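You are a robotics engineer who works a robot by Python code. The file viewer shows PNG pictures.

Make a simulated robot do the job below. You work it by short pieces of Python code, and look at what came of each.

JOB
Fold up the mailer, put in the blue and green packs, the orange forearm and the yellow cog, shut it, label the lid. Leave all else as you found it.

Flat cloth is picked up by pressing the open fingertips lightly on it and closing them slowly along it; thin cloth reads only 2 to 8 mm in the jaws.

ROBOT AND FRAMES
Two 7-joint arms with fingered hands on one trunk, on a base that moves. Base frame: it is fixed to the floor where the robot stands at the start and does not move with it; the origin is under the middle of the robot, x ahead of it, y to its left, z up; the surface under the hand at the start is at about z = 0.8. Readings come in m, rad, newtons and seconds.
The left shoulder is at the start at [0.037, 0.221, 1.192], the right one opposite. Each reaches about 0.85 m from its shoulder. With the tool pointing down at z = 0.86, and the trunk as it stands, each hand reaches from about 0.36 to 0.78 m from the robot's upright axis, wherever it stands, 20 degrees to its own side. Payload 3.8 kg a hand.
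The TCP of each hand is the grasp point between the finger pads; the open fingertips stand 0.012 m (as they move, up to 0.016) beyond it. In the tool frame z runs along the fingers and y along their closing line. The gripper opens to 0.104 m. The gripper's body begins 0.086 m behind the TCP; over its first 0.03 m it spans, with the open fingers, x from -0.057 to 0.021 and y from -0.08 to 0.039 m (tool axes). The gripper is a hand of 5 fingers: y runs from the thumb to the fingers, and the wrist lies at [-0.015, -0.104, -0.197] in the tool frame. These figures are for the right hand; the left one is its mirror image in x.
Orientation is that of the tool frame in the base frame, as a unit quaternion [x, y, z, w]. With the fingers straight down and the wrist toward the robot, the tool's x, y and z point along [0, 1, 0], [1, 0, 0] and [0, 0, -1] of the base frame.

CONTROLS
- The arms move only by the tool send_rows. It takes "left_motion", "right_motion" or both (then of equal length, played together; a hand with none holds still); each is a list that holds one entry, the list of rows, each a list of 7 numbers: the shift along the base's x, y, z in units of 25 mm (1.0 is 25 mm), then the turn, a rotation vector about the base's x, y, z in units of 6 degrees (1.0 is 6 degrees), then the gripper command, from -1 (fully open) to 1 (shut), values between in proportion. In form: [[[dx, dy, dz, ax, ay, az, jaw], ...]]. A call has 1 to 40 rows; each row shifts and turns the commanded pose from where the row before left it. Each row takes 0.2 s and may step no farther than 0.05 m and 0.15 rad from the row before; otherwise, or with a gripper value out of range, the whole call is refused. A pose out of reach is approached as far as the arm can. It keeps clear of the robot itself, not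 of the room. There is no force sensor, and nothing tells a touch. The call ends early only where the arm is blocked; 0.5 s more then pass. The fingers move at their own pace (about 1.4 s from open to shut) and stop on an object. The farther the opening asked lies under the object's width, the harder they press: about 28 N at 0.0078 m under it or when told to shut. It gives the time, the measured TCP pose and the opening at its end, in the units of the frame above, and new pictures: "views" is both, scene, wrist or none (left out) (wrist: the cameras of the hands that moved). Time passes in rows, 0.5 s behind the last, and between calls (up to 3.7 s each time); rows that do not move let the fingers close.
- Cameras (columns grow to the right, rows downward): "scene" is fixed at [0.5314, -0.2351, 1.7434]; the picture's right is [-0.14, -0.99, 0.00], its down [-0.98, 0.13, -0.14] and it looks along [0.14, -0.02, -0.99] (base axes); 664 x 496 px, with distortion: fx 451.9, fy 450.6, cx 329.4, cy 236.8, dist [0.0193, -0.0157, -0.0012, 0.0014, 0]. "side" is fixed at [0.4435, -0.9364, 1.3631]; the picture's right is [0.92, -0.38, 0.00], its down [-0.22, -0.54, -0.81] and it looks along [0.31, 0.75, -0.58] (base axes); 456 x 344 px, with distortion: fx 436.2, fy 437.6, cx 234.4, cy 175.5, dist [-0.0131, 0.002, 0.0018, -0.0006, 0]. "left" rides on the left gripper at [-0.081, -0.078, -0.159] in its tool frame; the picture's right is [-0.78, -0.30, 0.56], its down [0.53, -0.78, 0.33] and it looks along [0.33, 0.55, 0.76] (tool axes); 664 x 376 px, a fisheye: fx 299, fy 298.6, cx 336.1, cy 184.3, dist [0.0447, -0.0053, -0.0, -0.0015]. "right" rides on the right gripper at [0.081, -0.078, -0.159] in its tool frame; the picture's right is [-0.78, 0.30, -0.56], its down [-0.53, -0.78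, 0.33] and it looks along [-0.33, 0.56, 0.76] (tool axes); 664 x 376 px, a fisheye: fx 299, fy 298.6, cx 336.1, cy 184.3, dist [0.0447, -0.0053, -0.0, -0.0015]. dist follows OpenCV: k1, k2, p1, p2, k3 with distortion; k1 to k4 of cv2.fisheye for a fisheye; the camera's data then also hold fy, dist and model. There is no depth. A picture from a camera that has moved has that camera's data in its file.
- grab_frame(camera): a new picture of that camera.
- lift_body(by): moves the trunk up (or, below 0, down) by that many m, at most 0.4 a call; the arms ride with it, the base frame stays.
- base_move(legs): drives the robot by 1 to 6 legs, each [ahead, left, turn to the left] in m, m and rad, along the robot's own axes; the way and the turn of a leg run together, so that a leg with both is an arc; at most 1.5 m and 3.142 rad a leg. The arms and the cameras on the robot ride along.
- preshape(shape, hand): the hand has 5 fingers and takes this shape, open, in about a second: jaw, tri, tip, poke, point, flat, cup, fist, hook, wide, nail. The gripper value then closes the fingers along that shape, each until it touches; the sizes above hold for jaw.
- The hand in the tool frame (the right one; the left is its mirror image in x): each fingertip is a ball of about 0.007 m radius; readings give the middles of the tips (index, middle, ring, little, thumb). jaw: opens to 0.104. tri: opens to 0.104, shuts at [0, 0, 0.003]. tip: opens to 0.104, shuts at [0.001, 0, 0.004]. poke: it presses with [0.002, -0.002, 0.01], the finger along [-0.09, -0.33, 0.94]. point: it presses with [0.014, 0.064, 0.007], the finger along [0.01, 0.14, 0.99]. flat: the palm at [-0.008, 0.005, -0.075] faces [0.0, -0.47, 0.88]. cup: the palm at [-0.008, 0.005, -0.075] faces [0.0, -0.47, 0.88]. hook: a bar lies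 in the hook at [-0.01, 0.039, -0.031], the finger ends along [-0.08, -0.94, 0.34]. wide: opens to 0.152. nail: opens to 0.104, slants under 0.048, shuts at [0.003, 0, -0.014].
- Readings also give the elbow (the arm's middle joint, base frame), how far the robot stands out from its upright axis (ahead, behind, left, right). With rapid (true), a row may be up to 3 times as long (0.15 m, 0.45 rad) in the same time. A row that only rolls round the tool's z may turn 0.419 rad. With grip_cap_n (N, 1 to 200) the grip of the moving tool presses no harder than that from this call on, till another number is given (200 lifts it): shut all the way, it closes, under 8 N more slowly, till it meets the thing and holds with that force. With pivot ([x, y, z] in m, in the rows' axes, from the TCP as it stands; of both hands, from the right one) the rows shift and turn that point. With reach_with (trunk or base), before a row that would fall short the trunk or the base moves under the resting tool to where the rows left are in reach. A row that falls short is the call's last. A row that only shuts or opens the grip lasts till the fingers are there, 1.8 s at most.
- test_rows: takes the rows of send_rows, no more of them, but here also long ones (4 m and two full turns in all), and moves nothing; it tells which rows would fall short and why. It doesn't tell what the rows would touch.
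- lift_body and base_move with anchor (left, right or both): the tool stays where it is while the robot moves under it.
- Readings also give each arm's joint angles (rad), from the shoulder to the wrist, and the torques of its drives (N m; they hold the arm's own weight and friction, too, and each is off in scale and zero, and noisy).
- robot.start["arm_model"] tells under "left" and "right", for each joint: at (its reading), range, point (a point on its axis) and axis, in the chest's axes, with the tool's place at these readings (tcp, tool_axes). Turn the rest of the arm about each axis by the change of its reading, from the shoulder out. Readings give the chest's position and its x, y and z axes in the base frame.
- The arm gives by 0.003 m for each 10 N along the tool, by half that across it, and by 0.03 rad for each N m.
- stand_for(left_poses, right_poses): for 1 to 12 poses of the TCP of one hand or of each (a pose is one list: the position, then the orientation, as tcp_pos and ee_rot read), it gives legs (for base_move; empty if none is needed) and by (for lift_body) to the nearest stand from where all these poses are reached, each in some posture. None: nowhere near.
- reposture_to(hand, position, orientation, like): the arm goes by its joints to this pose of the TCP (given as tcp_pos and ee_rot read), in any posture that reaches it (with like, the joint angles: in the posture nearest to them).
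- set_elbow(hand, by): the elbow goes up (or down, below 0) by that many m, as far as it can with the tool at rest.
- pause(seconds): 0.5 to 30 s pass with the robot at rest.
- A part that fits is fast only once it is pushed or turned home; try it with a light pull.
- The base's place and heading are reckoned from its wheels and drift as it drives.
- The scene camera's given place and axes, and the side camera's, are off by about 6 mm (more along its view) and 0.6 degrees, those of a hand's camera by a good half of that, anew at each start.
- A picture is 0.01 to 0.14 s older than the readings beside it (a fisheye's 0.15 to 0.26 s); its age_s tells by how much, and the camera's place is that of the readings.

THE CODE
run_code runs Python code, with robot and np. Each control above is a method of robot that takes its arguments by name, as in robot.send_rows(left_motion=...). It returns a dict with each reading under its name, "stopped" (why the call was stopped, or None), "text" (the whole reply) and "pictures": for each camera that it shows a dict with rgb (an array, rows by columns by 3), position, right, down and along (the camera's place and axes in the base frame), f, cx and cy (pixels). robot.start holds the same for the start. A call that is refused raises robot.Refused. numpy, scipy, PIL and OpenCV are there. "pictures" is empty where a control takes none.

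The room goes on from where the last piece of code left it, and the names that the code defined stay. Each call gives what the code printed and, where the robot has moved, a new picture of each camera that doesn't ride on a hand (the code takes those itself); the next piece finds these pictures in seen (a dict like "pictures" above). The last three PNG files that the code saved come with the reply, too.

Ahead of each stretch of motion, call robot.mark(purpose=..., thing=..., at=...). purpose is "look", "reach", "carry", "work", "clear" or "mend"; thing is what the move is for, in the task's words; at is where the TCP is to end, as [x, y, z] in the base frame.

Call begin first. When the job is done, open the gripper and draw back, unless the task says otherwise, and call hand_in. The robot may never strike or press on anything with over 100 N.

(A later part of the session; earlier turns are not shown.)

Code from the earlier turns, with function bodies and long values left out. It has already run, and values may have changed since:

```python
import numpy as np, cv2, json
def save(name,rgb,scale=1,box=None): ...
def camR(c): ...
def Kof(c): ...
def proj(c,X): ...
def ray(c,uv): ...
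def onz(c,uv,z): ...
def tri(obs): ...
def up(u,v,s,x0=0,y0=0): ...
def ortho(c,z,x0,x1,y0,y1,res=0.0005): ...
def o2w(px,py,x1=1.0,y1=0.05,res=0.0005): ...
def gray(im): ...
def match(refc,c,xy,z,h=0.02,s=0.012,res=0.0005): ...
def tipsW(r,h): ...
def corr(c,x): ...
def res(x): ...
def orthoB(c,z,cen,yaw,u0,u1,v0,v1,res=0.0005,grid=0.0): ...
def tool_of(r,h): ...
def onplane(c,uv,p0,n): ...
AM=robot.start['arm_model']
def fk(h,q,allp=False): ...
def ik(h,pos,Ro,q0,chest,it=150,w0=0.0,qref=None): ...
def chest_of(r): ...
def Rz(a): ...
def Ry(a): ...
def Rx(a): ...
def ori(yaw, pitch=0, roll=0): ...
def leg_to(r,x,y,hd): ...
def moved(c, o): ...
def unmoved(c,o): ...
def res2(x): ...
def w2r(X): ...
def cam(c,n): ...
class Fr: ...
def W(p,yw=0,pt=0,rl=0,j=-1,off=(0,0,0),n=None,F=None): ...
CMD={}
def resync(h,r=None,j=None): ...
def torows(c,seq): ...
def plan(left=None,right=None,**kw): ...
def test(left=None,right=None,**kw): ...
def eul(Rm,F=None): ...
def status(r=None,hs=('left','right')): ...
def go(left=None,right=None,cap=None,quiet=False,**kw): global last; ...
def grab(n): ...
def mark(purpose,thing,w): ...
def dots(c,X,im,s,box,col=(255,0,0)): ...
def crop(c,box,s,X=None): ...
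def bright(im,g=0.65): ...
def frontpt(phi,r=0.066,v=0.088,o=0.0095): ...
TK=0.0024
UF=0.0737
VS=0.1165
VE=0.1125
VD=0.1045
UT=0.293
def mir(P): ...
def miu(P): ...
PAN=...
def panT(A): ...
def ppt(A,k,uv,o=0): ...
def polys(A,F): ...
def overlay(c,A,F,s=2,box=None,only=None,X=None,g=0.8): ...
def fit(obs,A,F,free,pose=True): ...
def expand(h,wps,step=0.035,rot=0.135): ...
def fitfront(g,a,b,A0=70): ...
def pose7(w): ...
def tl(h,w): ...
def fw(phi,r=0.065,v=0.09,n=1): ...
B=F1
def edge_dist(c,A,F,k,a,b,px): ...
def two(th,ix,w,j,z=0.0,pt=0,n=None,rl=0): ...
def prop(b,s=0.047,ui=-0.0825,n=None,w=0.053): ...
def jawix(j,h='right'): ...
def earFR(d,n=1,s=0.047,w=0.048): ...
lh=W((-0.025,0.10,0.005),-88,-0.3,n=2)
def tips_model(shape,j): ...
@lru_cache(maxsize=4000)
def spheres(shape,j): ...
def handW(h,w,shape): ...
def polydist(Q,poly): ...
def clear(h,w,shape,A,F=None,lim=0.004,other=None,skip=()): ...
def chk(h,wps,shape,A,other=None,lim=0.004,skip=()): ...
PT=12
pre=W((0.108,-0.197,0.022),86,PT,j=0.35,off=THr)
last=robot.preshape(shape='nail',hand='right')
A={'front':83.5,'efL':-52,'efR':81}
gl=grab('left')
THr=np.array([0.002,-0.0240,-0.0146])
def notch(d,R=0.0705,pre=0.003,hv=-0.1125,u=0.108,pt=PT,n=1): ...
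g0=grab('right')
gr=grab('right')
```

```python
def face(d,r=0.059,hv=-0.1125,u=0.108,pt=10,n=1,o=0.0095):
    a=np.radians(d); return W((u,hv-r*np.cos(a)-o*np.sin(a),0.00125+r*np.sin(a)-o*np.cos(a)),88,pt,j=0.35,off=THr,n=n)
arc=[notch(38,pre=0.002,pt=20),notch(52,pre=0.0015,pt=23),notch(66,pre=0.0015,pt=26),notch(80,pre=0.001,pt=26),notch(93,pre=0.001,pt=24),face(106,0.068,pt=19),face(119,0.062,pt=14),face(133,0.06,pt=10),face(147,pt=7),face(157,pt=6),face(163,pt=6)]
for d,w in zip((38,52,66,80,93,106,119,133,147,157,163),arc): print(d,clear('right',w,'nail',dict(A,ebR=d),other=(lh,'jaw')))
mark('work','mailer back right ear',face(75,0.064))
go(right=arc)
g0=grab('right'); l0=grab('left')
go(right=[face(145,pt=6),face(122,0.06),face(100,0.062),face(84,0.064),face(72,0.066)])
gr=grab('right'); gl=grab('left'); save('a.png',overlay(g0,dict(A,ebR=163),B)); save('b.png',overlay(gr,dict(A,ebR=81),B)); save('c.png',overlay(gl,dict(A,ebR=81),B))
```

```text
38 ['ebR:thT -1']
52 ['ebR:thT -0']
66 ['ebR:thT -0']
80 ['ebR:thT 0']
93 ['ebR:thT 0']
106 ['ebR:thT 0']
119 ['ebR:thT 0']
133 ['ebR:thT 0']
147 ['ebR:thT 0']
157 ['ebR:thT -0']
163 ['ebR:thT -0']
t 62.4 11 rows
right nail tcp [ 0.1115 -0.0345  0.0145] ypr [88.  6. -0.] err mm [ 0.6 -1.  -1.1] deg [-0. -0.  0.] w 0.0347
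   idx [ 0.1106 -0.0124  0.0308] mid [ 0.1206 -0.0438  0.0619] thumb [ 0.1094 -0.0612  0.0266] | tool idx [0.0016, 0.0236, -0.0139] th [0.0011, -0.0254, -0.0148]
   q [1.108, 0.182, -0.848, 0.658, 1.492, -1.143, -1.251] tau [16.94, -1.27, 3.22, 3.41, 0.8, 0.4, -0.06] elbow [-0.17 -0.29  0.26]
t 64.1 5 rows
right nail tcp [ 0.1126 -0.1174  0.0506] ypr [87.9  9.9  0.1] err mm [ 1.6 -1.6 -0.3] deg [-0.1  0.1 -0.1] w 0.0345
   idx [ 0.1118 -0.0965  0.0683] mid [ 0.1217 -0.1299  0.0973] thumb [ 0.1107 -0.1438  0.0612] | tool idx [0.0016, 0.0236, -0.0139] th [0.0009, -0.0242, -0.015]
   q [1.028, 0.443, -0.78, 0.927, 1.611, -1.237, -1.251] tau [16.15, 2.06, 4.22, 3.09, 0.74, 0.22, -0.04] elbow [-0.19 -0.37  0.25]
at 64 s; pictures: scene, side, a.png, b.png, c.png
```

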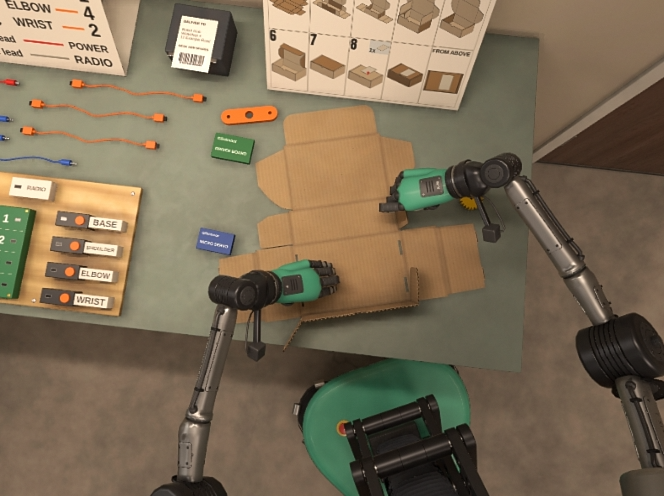

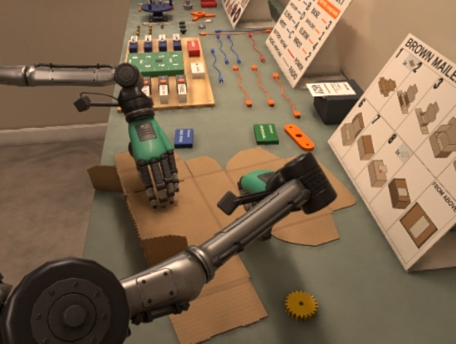

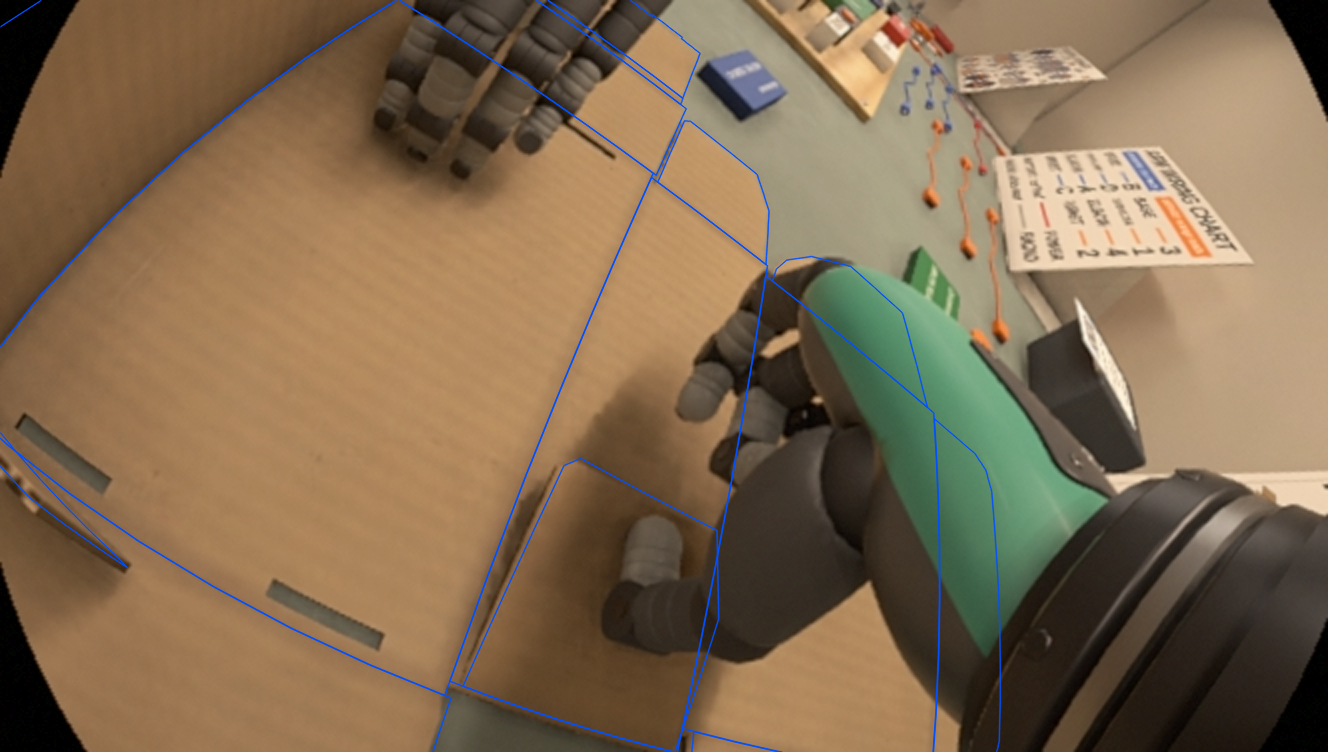

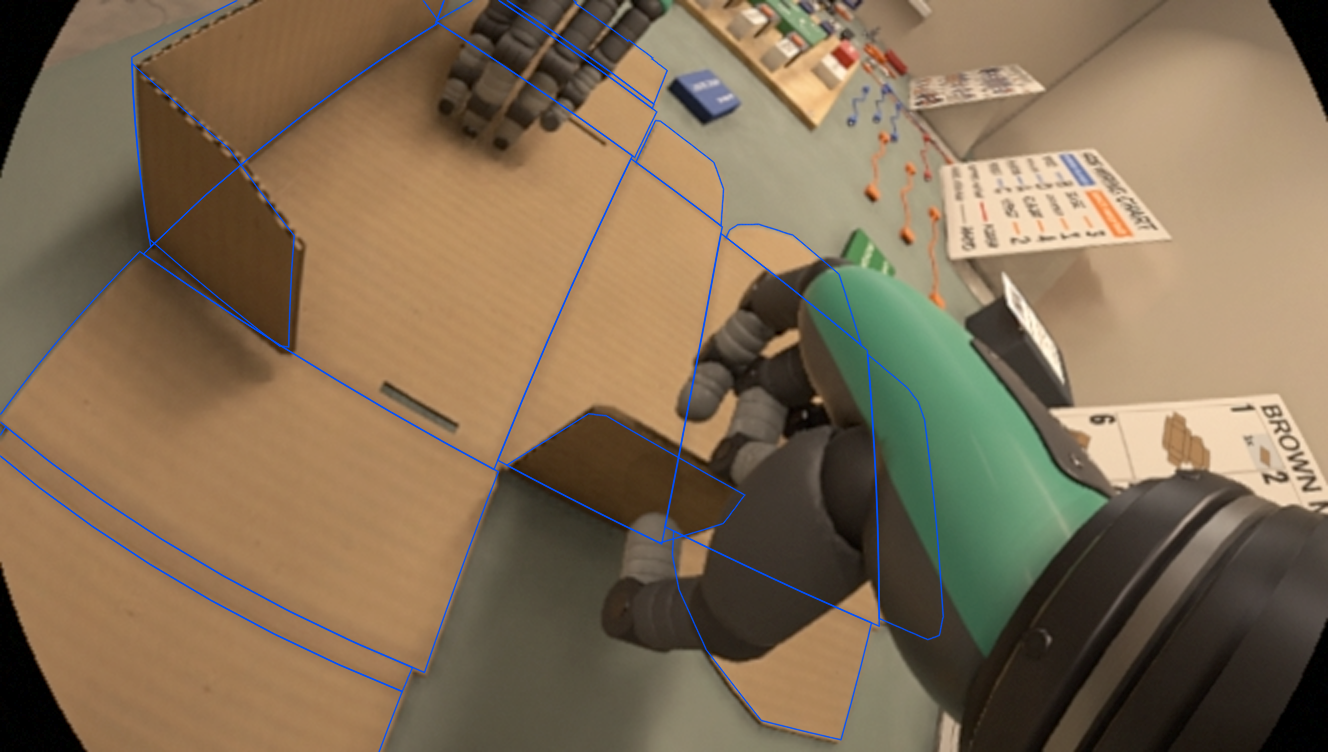

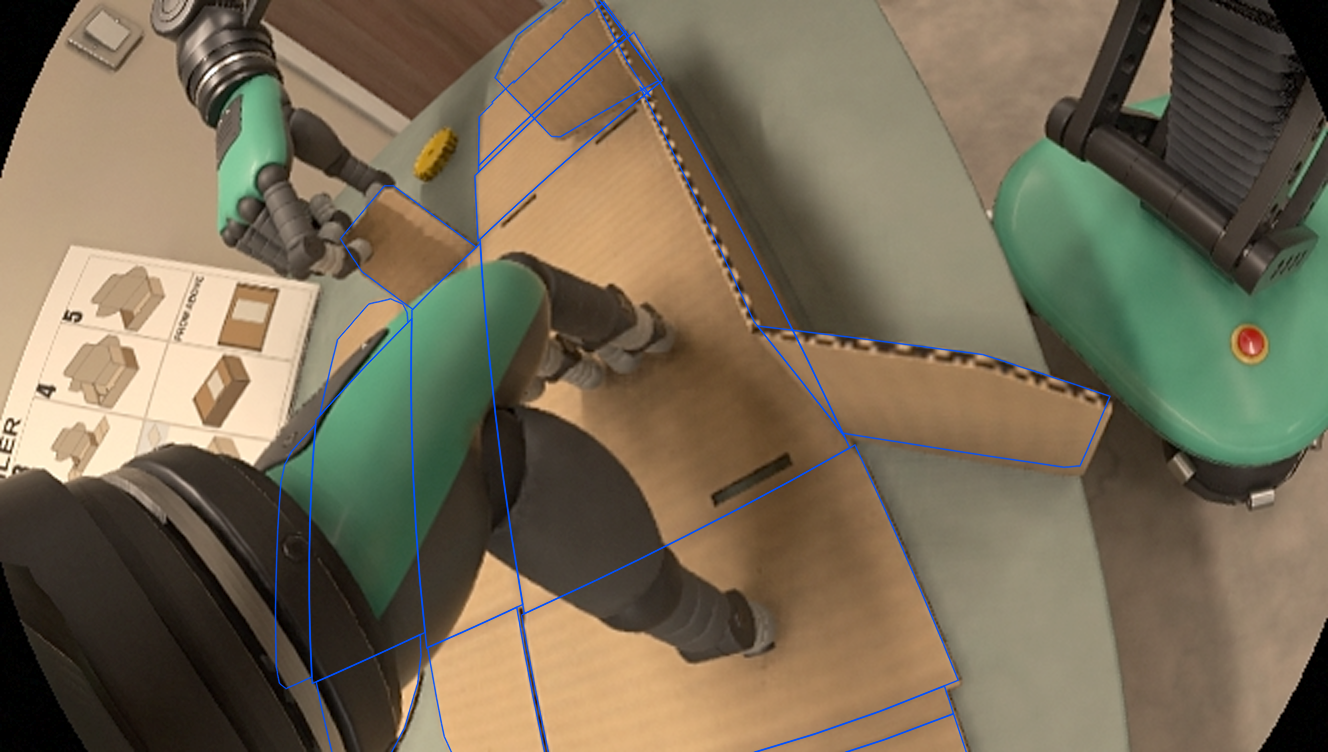

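```python
A=dict(A,ebR=82)
TP=np.array([0.001,0,0.004])
pin=W((0.124,-0.1185,0.057),88,0,j=0.45,off=TP)
mark('reach','mailer back right ear',pin)
go(right=[W((0.118,-0.120,0.095),88,0,j=0.35,off=TP,n=2)],quiet=True)
last=robot.preshape(shape='tip',hand='right'); CMD['right']['j']=-1; print(last['right_fingertips'])
go(right=[dict(pin,j=0.0,n=2),dict(pin,j=1,n=1)],cap=14)
print(last['right_fingertips'])
gr=grab('right'); gl=grab('left'); save('b.png',overlay(gr,A,B)); save('c.png',overlay(gl,A,B,4,(80,20,330,200)))
```

```text
[[-0.0004, 0.0578, 0.0022], [-0.0095, -0.004, -0.0481], [-0.0248, -0.0077, -0.0548], [-0.0366, -0.0086, -0.0616], [0.0014, -0.0579, 0.0017]]
t 70.0 3 rows
right tip tcp [ 0.1255 -0.1183  0.0583] ypr [87.9 -0.2 -0. ] err mm [ 0.5  0.2 -2.7] deg [-0.2  0.  -0.1] w 0.0002
   idx [ 0.1222 -0.1167  0.0558] mid [ 0.1342 -0.1218  0.1069] thumb [ 0.125  -0.1296  0.056 ] | tool idx [0.0034, 0.0015, 0.0025] th [0.0001, -0.0113, 0.0023]
   q [1.143, 0.377, -0.86, 0.843, 1.473, -1.293, -1.162] tau [16.3, 1.1, 4.25, 3.04, 0.66, 0.16, -0.05] elbow [-0.17 -0.35  0.27]
[[0.0034, 0.0015, 0.0025], [-0.0088, -0.0033, -0.0486], [-0.0245, -0.0068, -0.0573], [-0.0355, -0.0078, -0.0629], [0.0001, -0.0113, 0.0023]]
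at 70 s; pictures: scene, side, b.png, c.png
```

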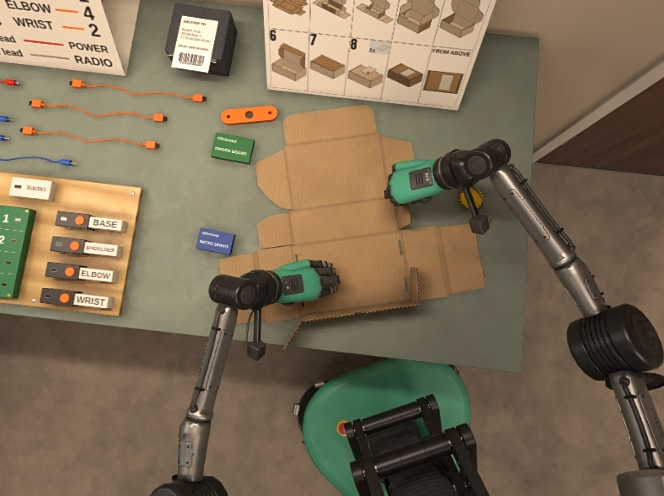

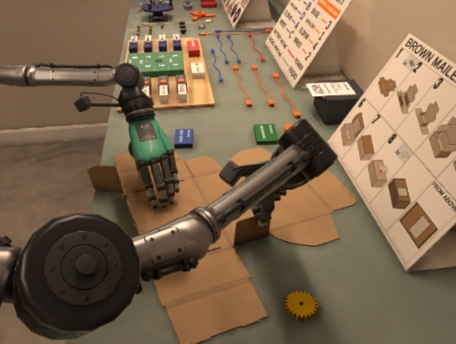

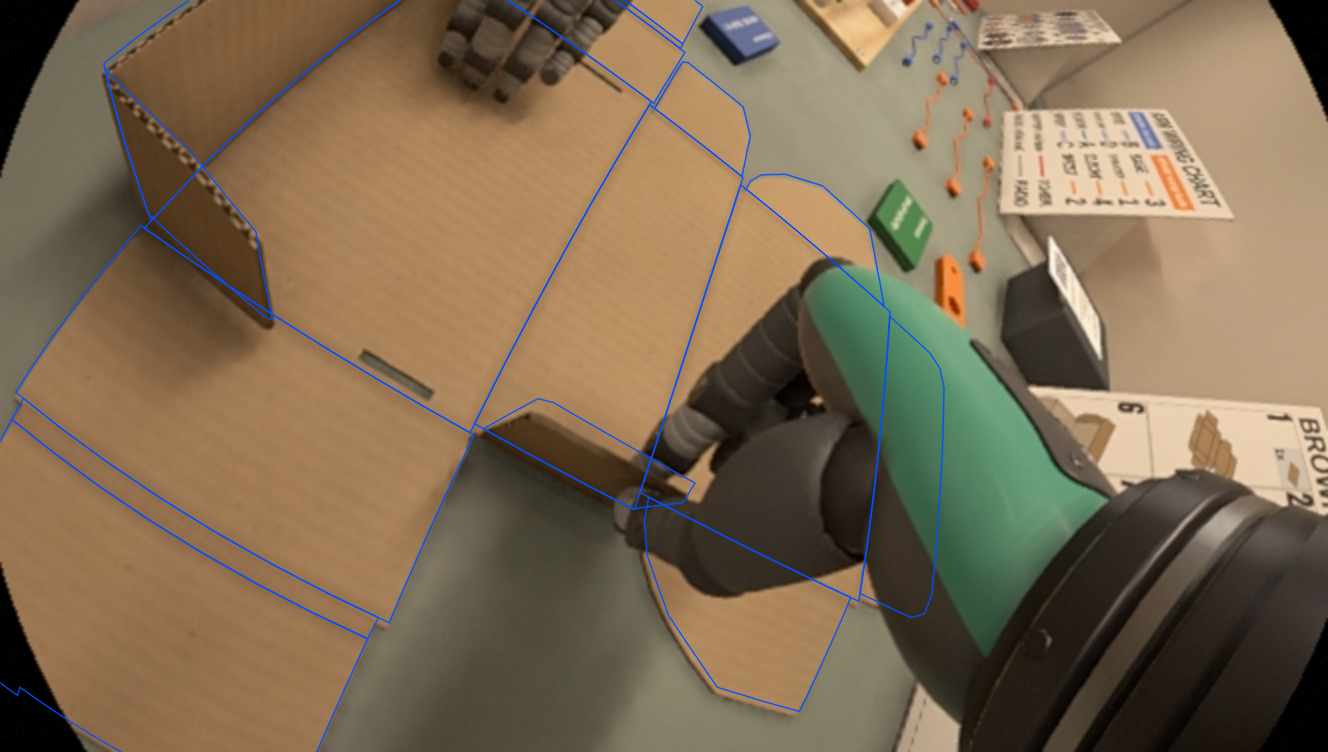

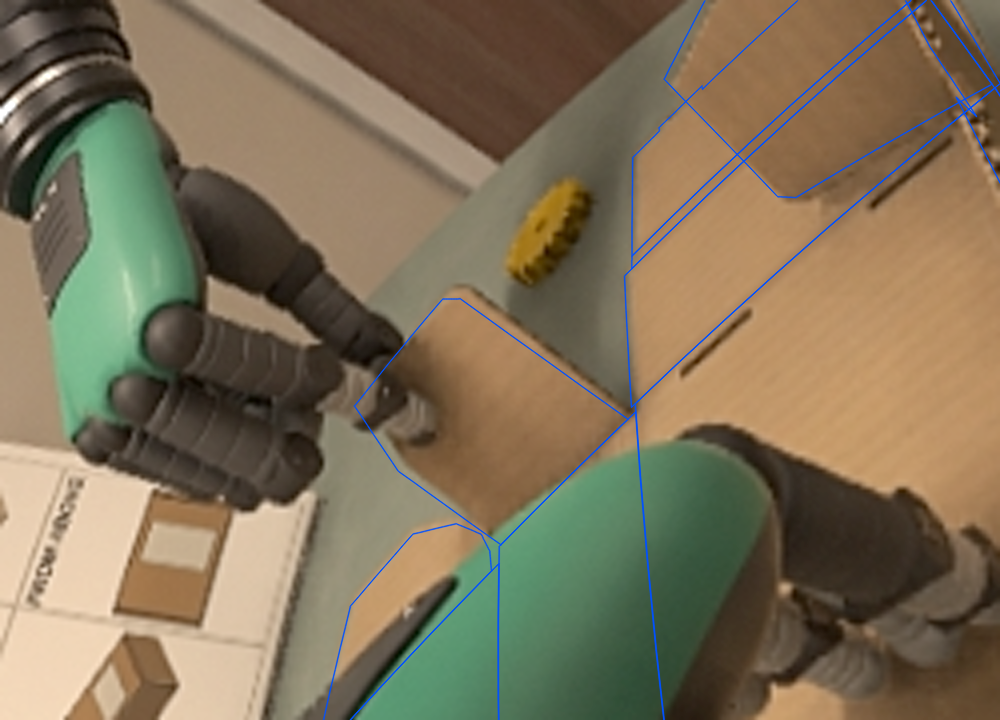

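```python
TPr=np.array([0.0018,-0.005,0.0024]); hh,ss=0.050,0.0556
def raisept(th,dz=0.002,n=1,v=None):
    a=np.radians(th); d=np.radians(np.interp(th,[0,50],[79,91])); s=ss*np.sin(d)
    return W((0.0737+hh*np.cos(a)-s*np.sin(a),-0.1125-ss*np.cos(d),0.00125+hh*np.sin(a)+s*np.cos(a)+dz),88,0,-np.interp(th,[0,90],[0,24]),j=1,off=TPr,n=n)
ths=(3,8,15,23,32,41,50,59,67,74,80,85,88,90)
arc=[raisept(t) for t in ths]
for t,w in zip(ths,arc): print(t,clear('right',w,'tip',dict(A,back=t,ebR=np.interp(t,[0,50],[79,91])),other=(lh,'jaw'),lim=0.008))
mark('work','mailer back wall',arc[-1])
go(right=arc)
A=dict(A,back=90,ebR=91,lid=0)
gr=grab('right'); gl=grab('left'); save('b.png',overlay(gr,A,B)); save('c.png',overlay(gl,A,B))
```

```text
3 ['ebR:thT -6']
8 ['ebR:thT -6']
15 ['ebR:thT -6']
23 ['ebR:thT -6']
32 ['ebR:thT -6']
41 ['ebR:thT -6']
50 ['ebR:thT -6']
59 ['ebR:thT -6']
67 ['ebR:thT -6']
74 ['ebR:thT -6']
80 ['ebR:thT -6']
85 ['ebR:thT -6']
88 ['ebR:thT -6']
90 ['ebR:thT -6']
t 73.5 14 rows
right tip tcp [ 0.0182 -0.1062  0.0649] ypr [ 87.4   0.6 -24.8] err mm [-0.8  0.4  8.7] deg [ 0.5 -0.9 -0.4] w 0.0002
   idx [ 0.0182 -0.1025  0.0611] mid [ 0.0016 -0.1088  0.1216] thumb [ 0.0199 -0.1151  0.0635] | tool idx [0.0017, 0.0037, 0.0034] th [-0.0014, -0.0088, 0.0021]
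   q [0.768, 0.813, -0.915, 1.871, 1.031, -0.899, -0.684] tau [4.05, 7.2, 0.2, -0.89, -0.18, -0.85, -0.04] elbow [-0.25 -0.47  0.23]
at 74 s; pictures: scene, side, b.png, c.png
```

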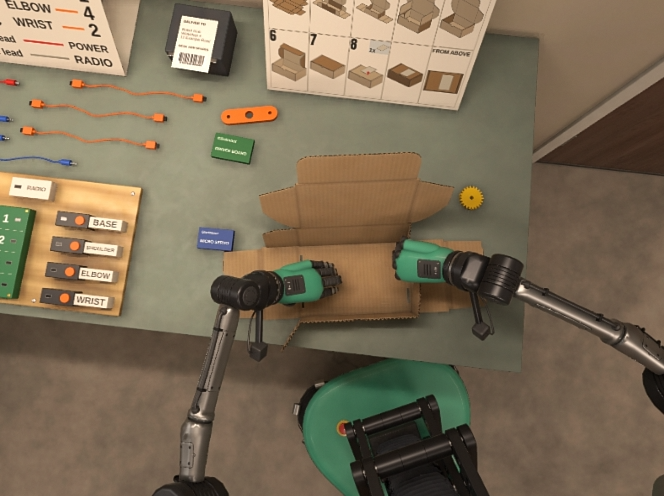

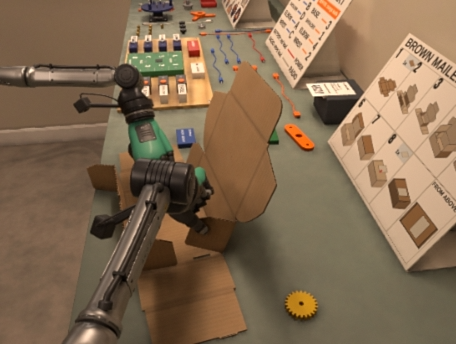

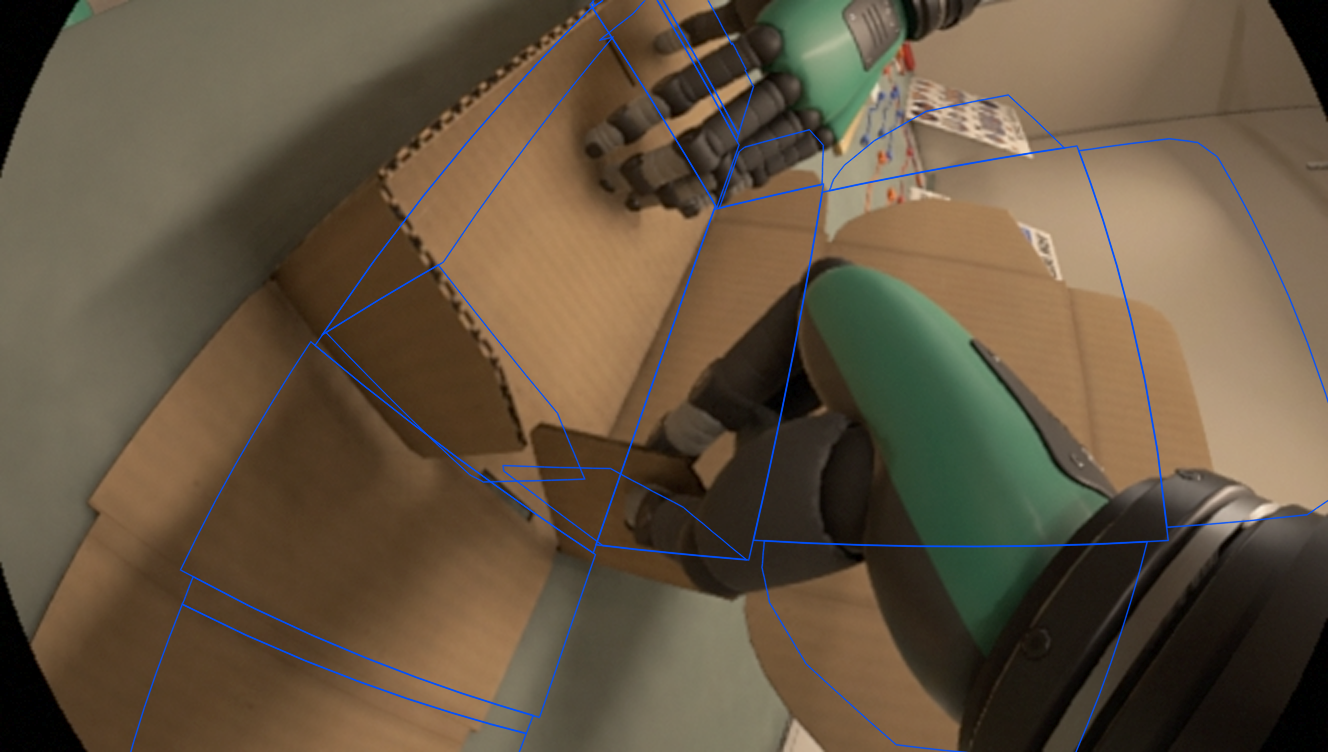

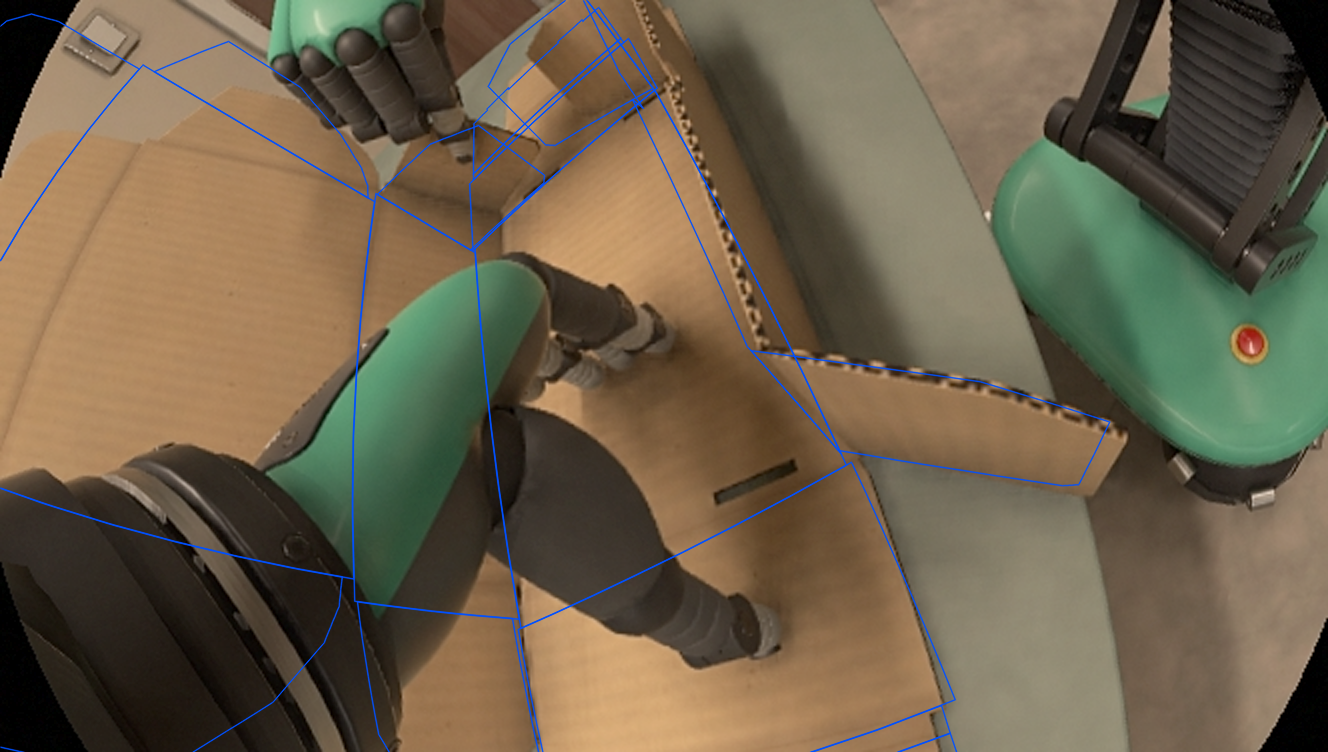

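```python
sc=cam(seen['scene'],'scene'); sd=cam(seen['side'],'side')
ob=[(gl,'base',(-0.039,0.109),up(755,482,2)),(gl,'front',(-0.149,VE),up(763,345,2)),(gl,'front',(-0.149,0.01),up(678,88,2)),(gl,'base',(UF,-VE),up(502,214,2)),(gl,'ebR',(0.081,-0.182),up(541,145,2)),(gl,'lid',(UT,-VD),up(150,142,2)),
(gr,'base',(-UF,-VS),up(272,280,2)),(gr,'oR',(-0.0755,-0.191),up(90,502,2)),(gr,'oR',(0.0755,-0.191),up(482,725,2)),(gr,'ebR',(0.079,-0.180),up(537,426,2)),(gr,'lid',(UT,VD),up(1070,285,2)),(gr,'front',(-0.149,-VE),up(382,177,2)),(gr,'efR',(-0.131,-0.182),up(524,443,2)),(gl,'efL',(-0.131,0.182),up(1127,433,2))]
A1,F1=fit(ob,dict(A,back=65,lid=-3),B,['front','back','ebR','lid','efR','efL'])
save('a.png',overlay(sc,A1,F1,4,(190,130,510,390))); save('b.png',overlay(gl,A1,F1,4,(110,0,360,180))); save('c.png',overlay(sd,A1,F1,5,(80,50,300,344)))
print(F1.b(tipsW(last,'right')))
```

```text
cen [ 0.5684 -0.2911] yaw -4.47 {'front': np.float64(84.0), 'back': np.float64(69.2), 'ebR': np.float64(103.5), 'lid': np.float64(-1.4), 'efR': np.float64(80.8), 'efL': np.float64(-55.5)} res [-1.3  2.7 -0.4  1.8 -7.6 -4.1 -1.9  2.5 -4.4  0.7 -5.3  2.9 -5.   3.9 -0.2 -1.  -1.6  0.3 -2.7 -1.2 -3.6 -4.6 -2.3 -2.9 -0.1 -0.1  0.2  0. ]
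[[ 0.0399 -0.0953  0.0611]
 [ 0.0239 -0.1031  0.1216]
 [ 0.0357 -0.1032  0.1348]
 [ 0.0443 -0.1052  0.1437]
 [ 0.0427 -0.1077  0.0635]]
at 74 s; pictures: a.png, b.png, c.png
```

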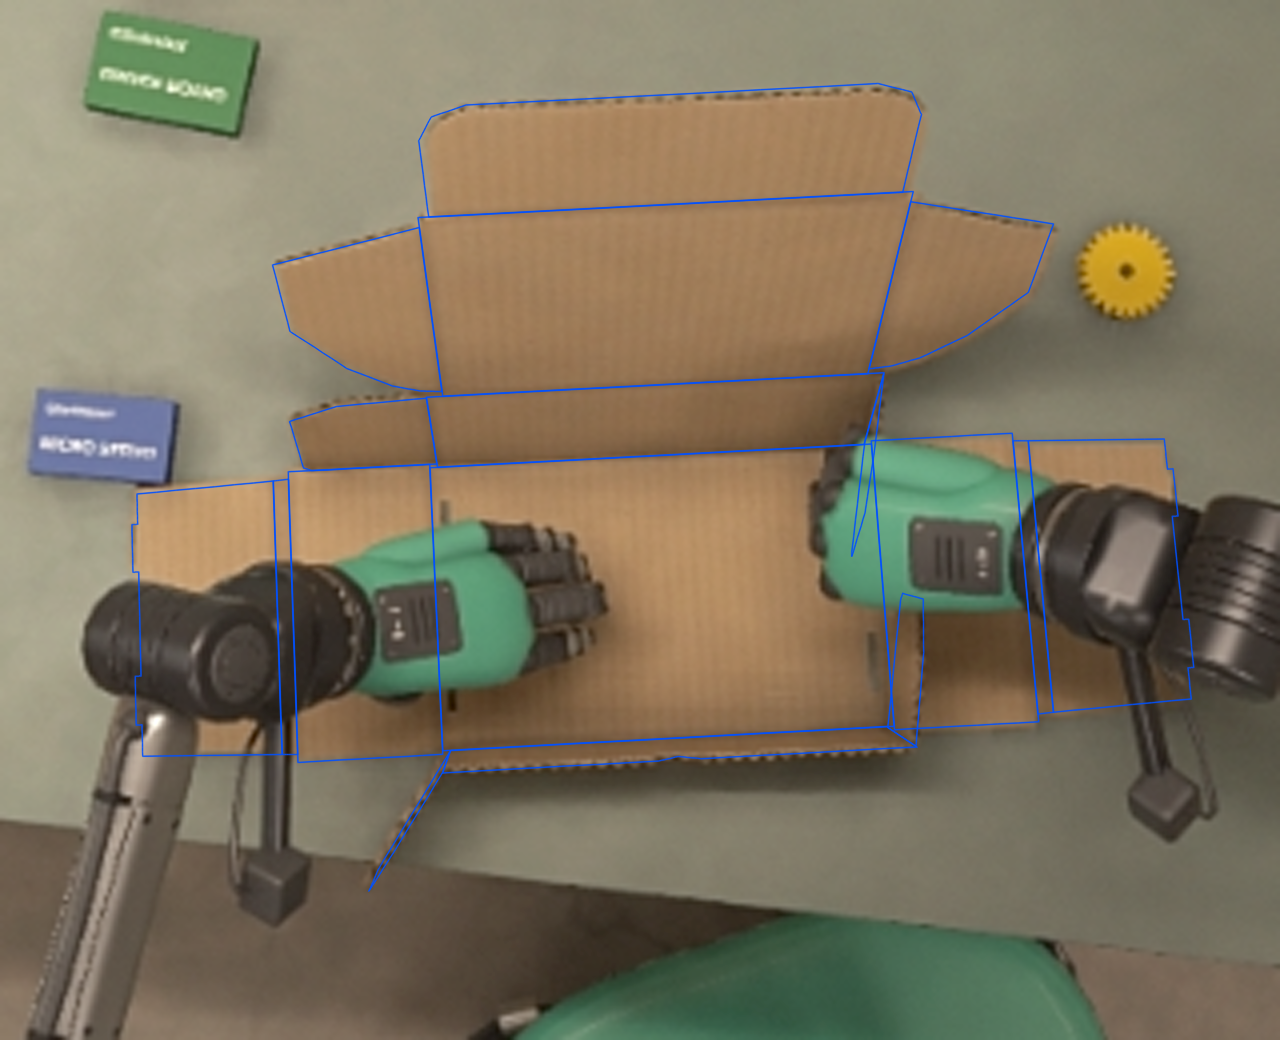

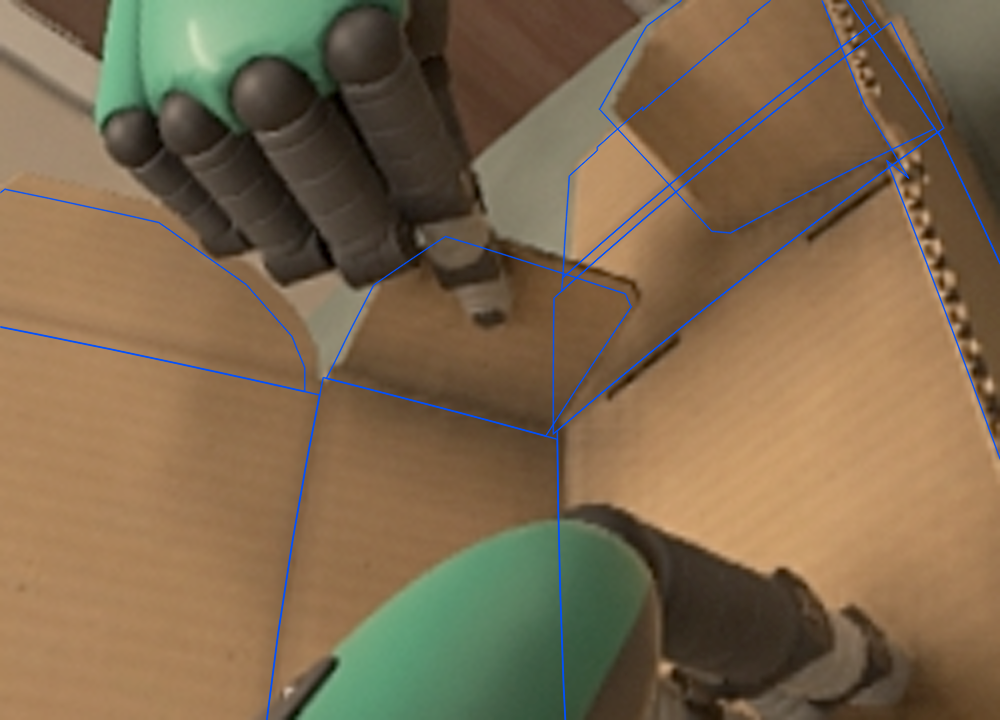

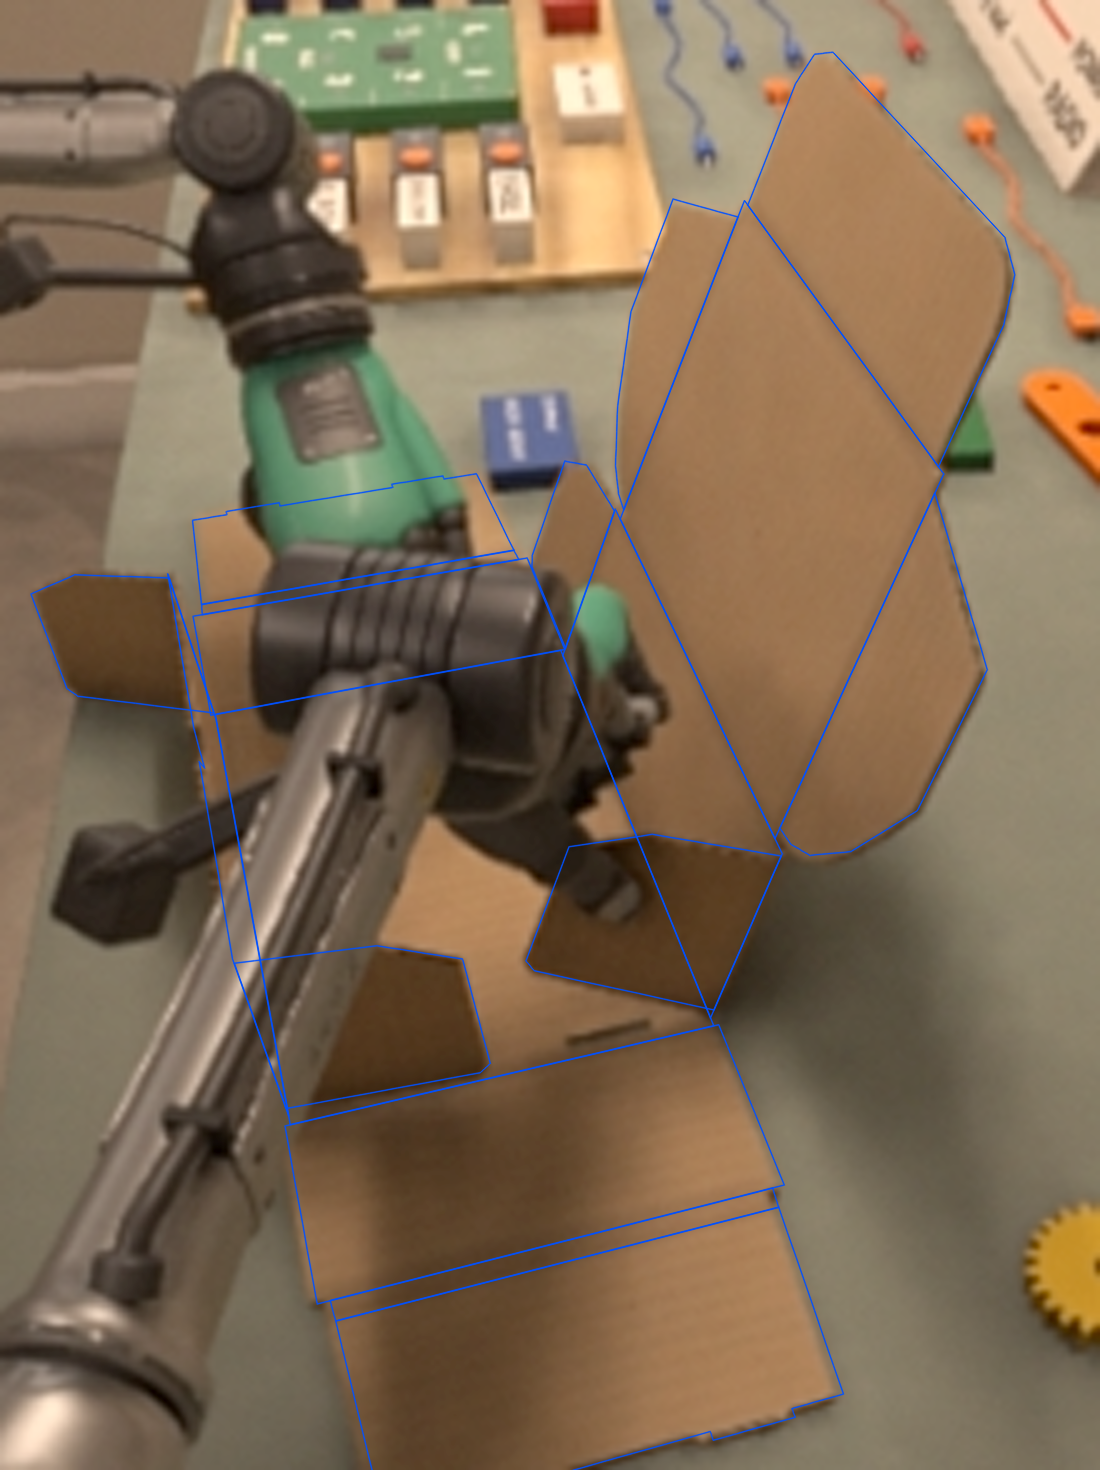

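```python
B=F1; A=A1
TPr=np.array([0.0002,-0.0025,0.0028]); hh,ss=0.0452,0.0524
def rp(th,c=0.003,dz=0.0015,n=1,rl=None):
    a=np.radians(th); k=1-c/np.hypot(hh,ss)
    return W((0.0737+k*(hh*np.cos(a)-ss*np.sin(a)),-0.1015,0.00125+k*(hh*np.sin(a)+ss*np.cos(a))+dz),92.4,0,-np.interp(th,[69,92],[24,33]),j=1,off=TPr,n=n)
arc=[rp(74,0.005),rp(80,0.004),rp(86,0.003),rp(90,0.002),rp(92,0.001,dz=-0.002),rp(92,0.0,dz=-0.006)]
print(clear('right',arc[-1],'tip',dict(A,back=92),other=(lh,'jaw'),lim=0.01))
mark('work','mailer back wall',arc[-1])
go(right=arc)
A=dict(A,back=92,lid=0)
gr=grab('right'); gl=grab('left'); sd=grab('side'); save('b.png',overlay(gr,A,B)); save('c.png',overlay(gl,A,B)); save('a.png',overlay(sd,A,B,4,(80,30,300,344)))
```

```text
['efR:thP -1', 'ebR:thT -2']
t 75.4 6 rows
right tip tcp [ 0.0204 -0.1002  0.0474] ypr [ 91.7   0.8 -33.7] err mm [ 2.1 -1.1  6.3] deg [ 0.7 -0.7 -0.2] w 0.0002
   idx [ 0.021  -0.098   0.0433] mid [-0.0045 -0.1046  0.1009] thumb [ 0.0231 -0.1089  0.0463] | tool idx [0.0017, 0.0021, 0.0038] th [-0.0014, -0.0088, 0.0021]
   q [0.63, 0.857, -0.929, 2.005, 0.721, -0.782, -0.555] tau [4.36, 5.29, 0.53, 0.59, 0.64, -0.59, 0.14] elbow [-0.22 -0.5   0.22]
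at 76 s; pictures: scene, side, b.png, c.png, a.png
```

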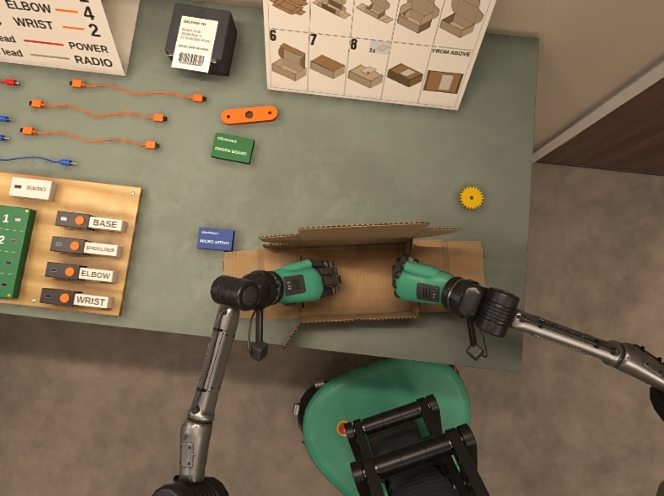

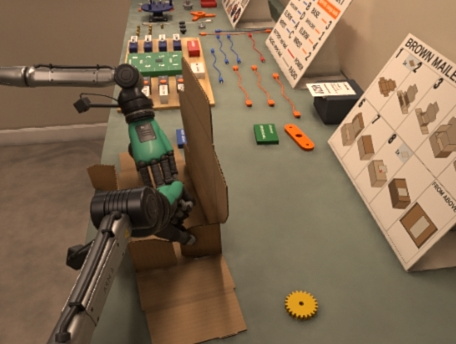

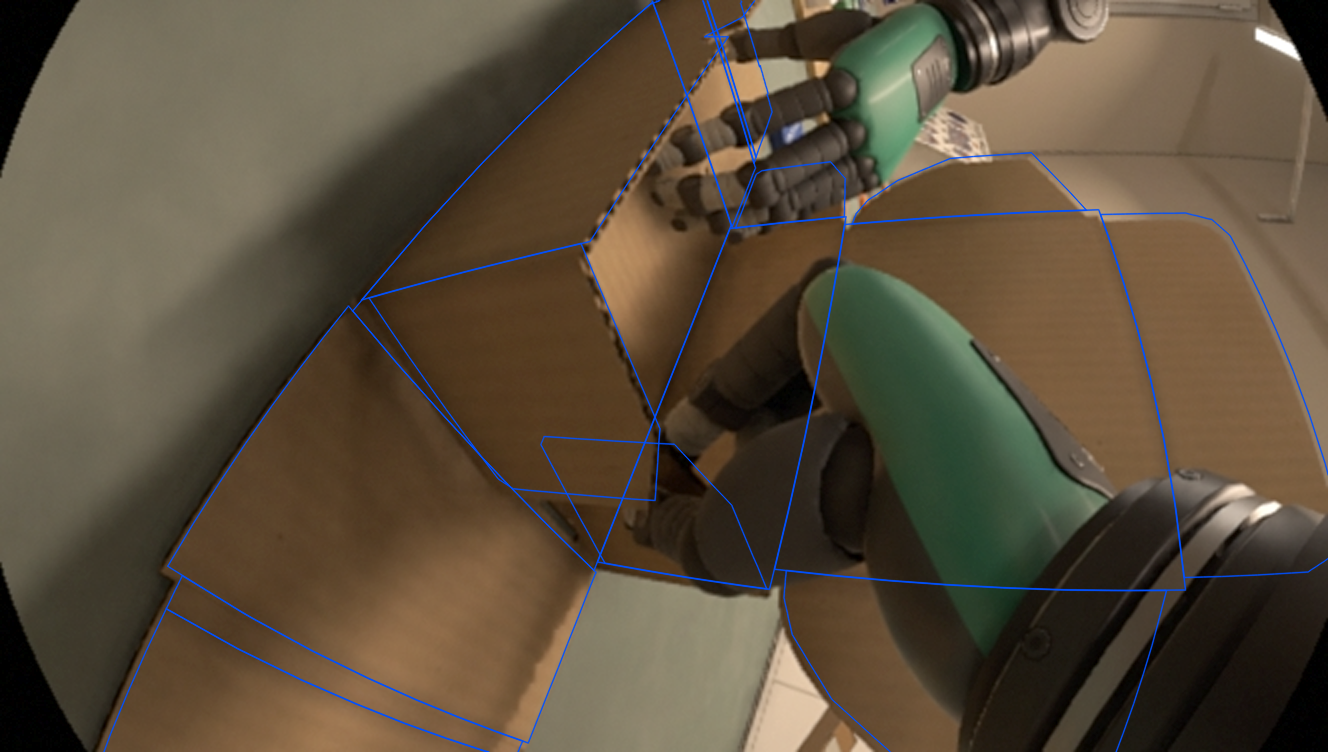

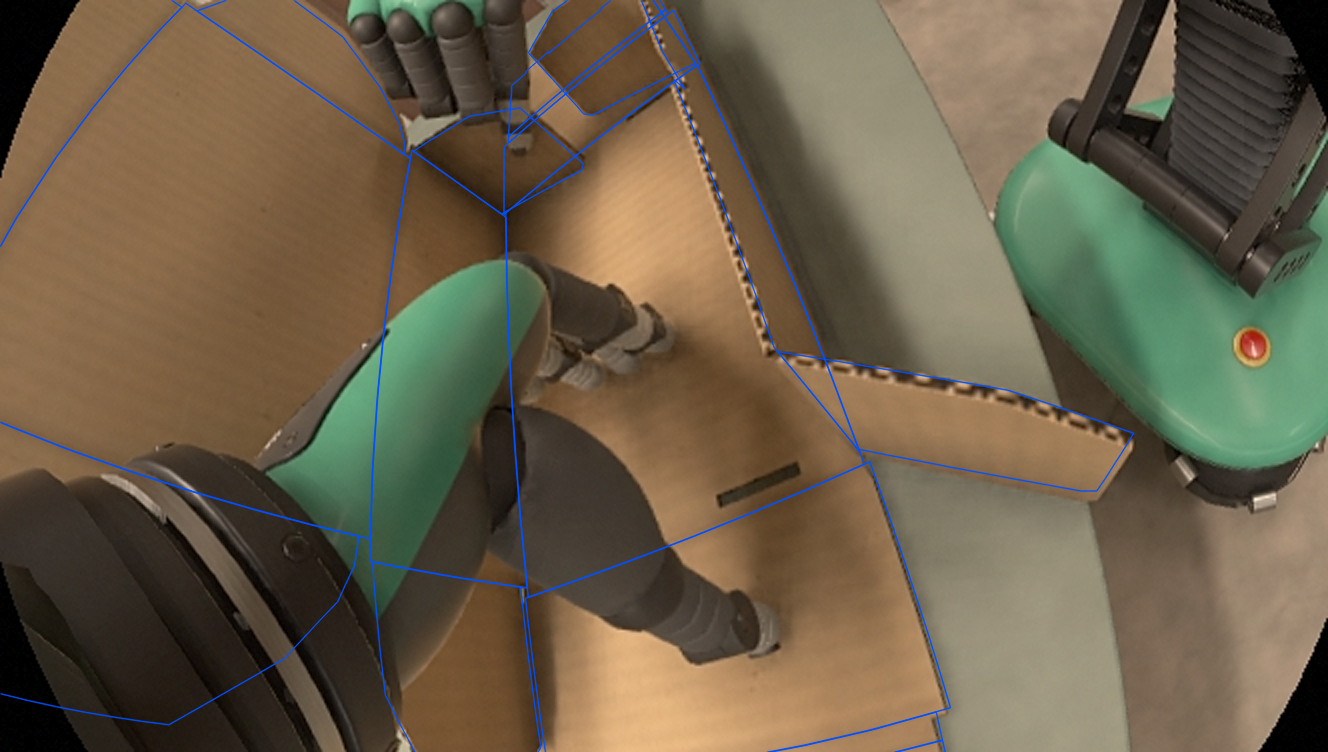

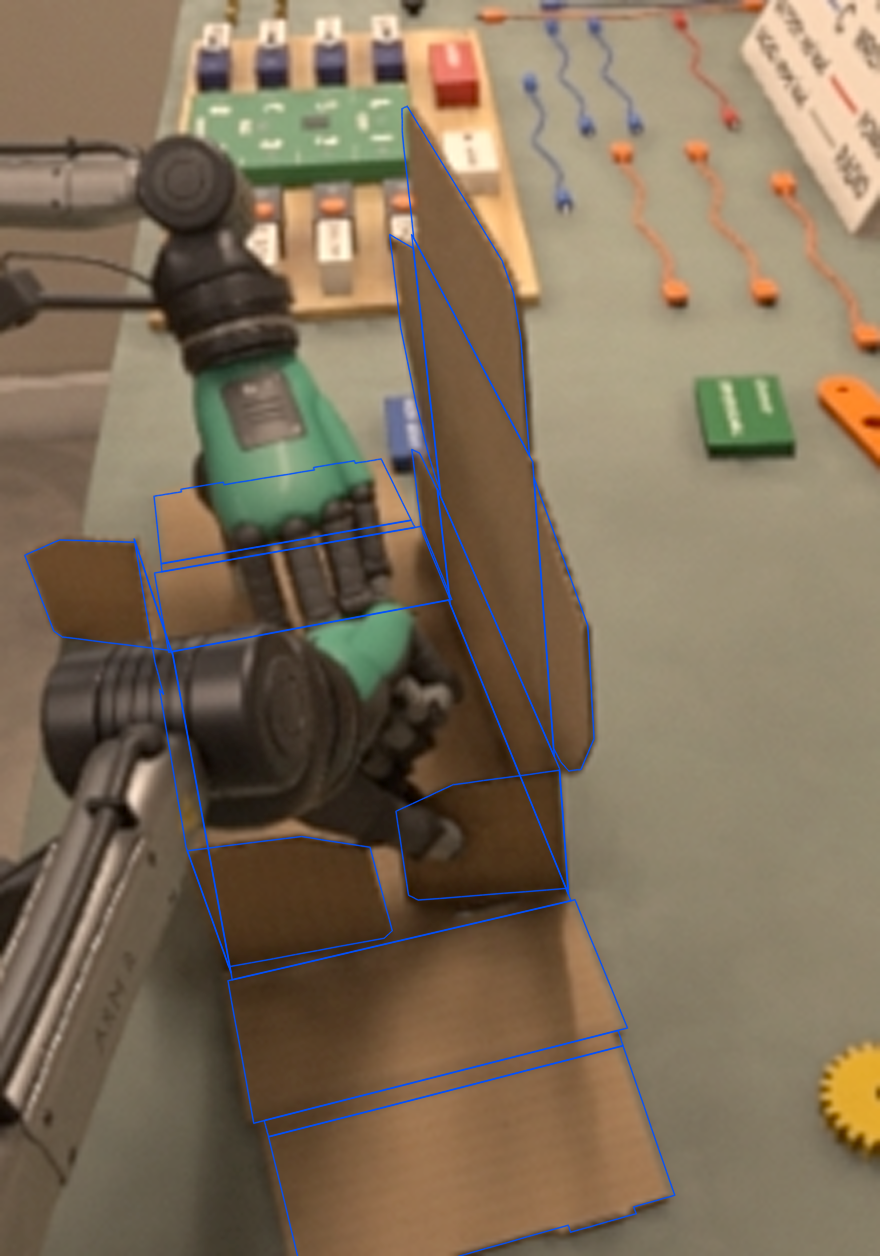

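```python
A=dict(A,back=92,lid=-1,ebR=102)
def dists(h,w,shape,A,F=None):
    F=F or B; nm,X,r=handW(h,w,shape); Xb=F.b(X); T=panT(A); out={}
    for k,v in PAN.items(): out[k]=polydist((Xb-T[k][1])@T[k][0],v[3])-r-TK/2
    out['table']=Xb[:,2]-r
    return np.array(nm),out
def reach(h,w,r=None):
    r=r or last; q,e,pts=ik(h,w['p'],w['R'],r[h+'_joint angles'],chest_of(r),it=60,w0=0.03); rg=np.array(AM[h]['range'])
    return e,np.minimum(q-rg[:,0],rg[:,1]-q).min(),q
def wristd(h,w,r=None):
    r=r or last; cp,cR=chest_of(r); sh=cp+cR@np.array(AM[h]['point'][1]); wr=w['p']+w['R']@np.array([0.015 if h=='left' else -0.015,-0.104,-0.197]); return np.linalg.norm(wr-sh)
def ebL(b,s,w,yw,pt,rl,j,n=1):
    p=ppt(dict(A,ebL=-b),'ebL',(0.0737+w,VE+s),0.0085)
    return W(p,yw,pt,rl,j=j,off=jawix(j,'left'),n=n)
rng=np.random.default_rng(0); best=[]
for it in range(1500):
    yw,pt,rl,j,s,w=rng.uniform(-75,10),rng.uniform(0,50),rng.uniform(-55,20),rng.choice([-0.6,-0.3,0,0.4,0.9]),rng.uniform(0.028,0.045),rng.uniform(0.03,0.058)
    sc_=1
    for b in (112,80,45):
        ww=ebL(b,s,w,yw,pt,rl,j); nm,d=dists('left',ww,'jaw',dict(A,ebL=-b))
        sc_=min(sc_,min(d[k].min() for k in d if k!='ebL'),(0.625-wristd('left',ww)))
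        if b==112: sc_=min(sc_,d['ebL'][nm!='idxT'].min()+0.012)
        if sc_<0: break
    best.append((sc_,yw,pt,rl,j,s,w))
best.sort(reverse=True)
for b in best[:10]: print(np.round(b,3))
```

```text
[  0.013 -20.858  13.489 -51.927  -0.6     0.042   0.056]
[  0.012 -19.464  12.129 -52.311  -0.6     0.035   0.054]
[  0.012 -13.476  17.557 -51.347   0.      0.031   0.044]
[  0.011 -16.289  29.997 -53.84    0.      0.035   0.045]
[  0.011 -19.313  25.097 -53.575  -0.6     0.031   0.049]
[  0.011 -33.539  36.554 -45.961   0.      0.038   0.051]
[  0.011 -30.892  29.97  -46.725   0.      0.03    0.046]
[  0.01  -36.927  27.653 -37.626   0.9     0.035   0.048]
[  0.01  -28.601   6.33  -43.957  -0.6     0.029   0.047]
[  0.009 -17.778   3.084 -45.766   0.      0.029   0.054]
at 76 s; pictures: none, as the robot has not moved
```

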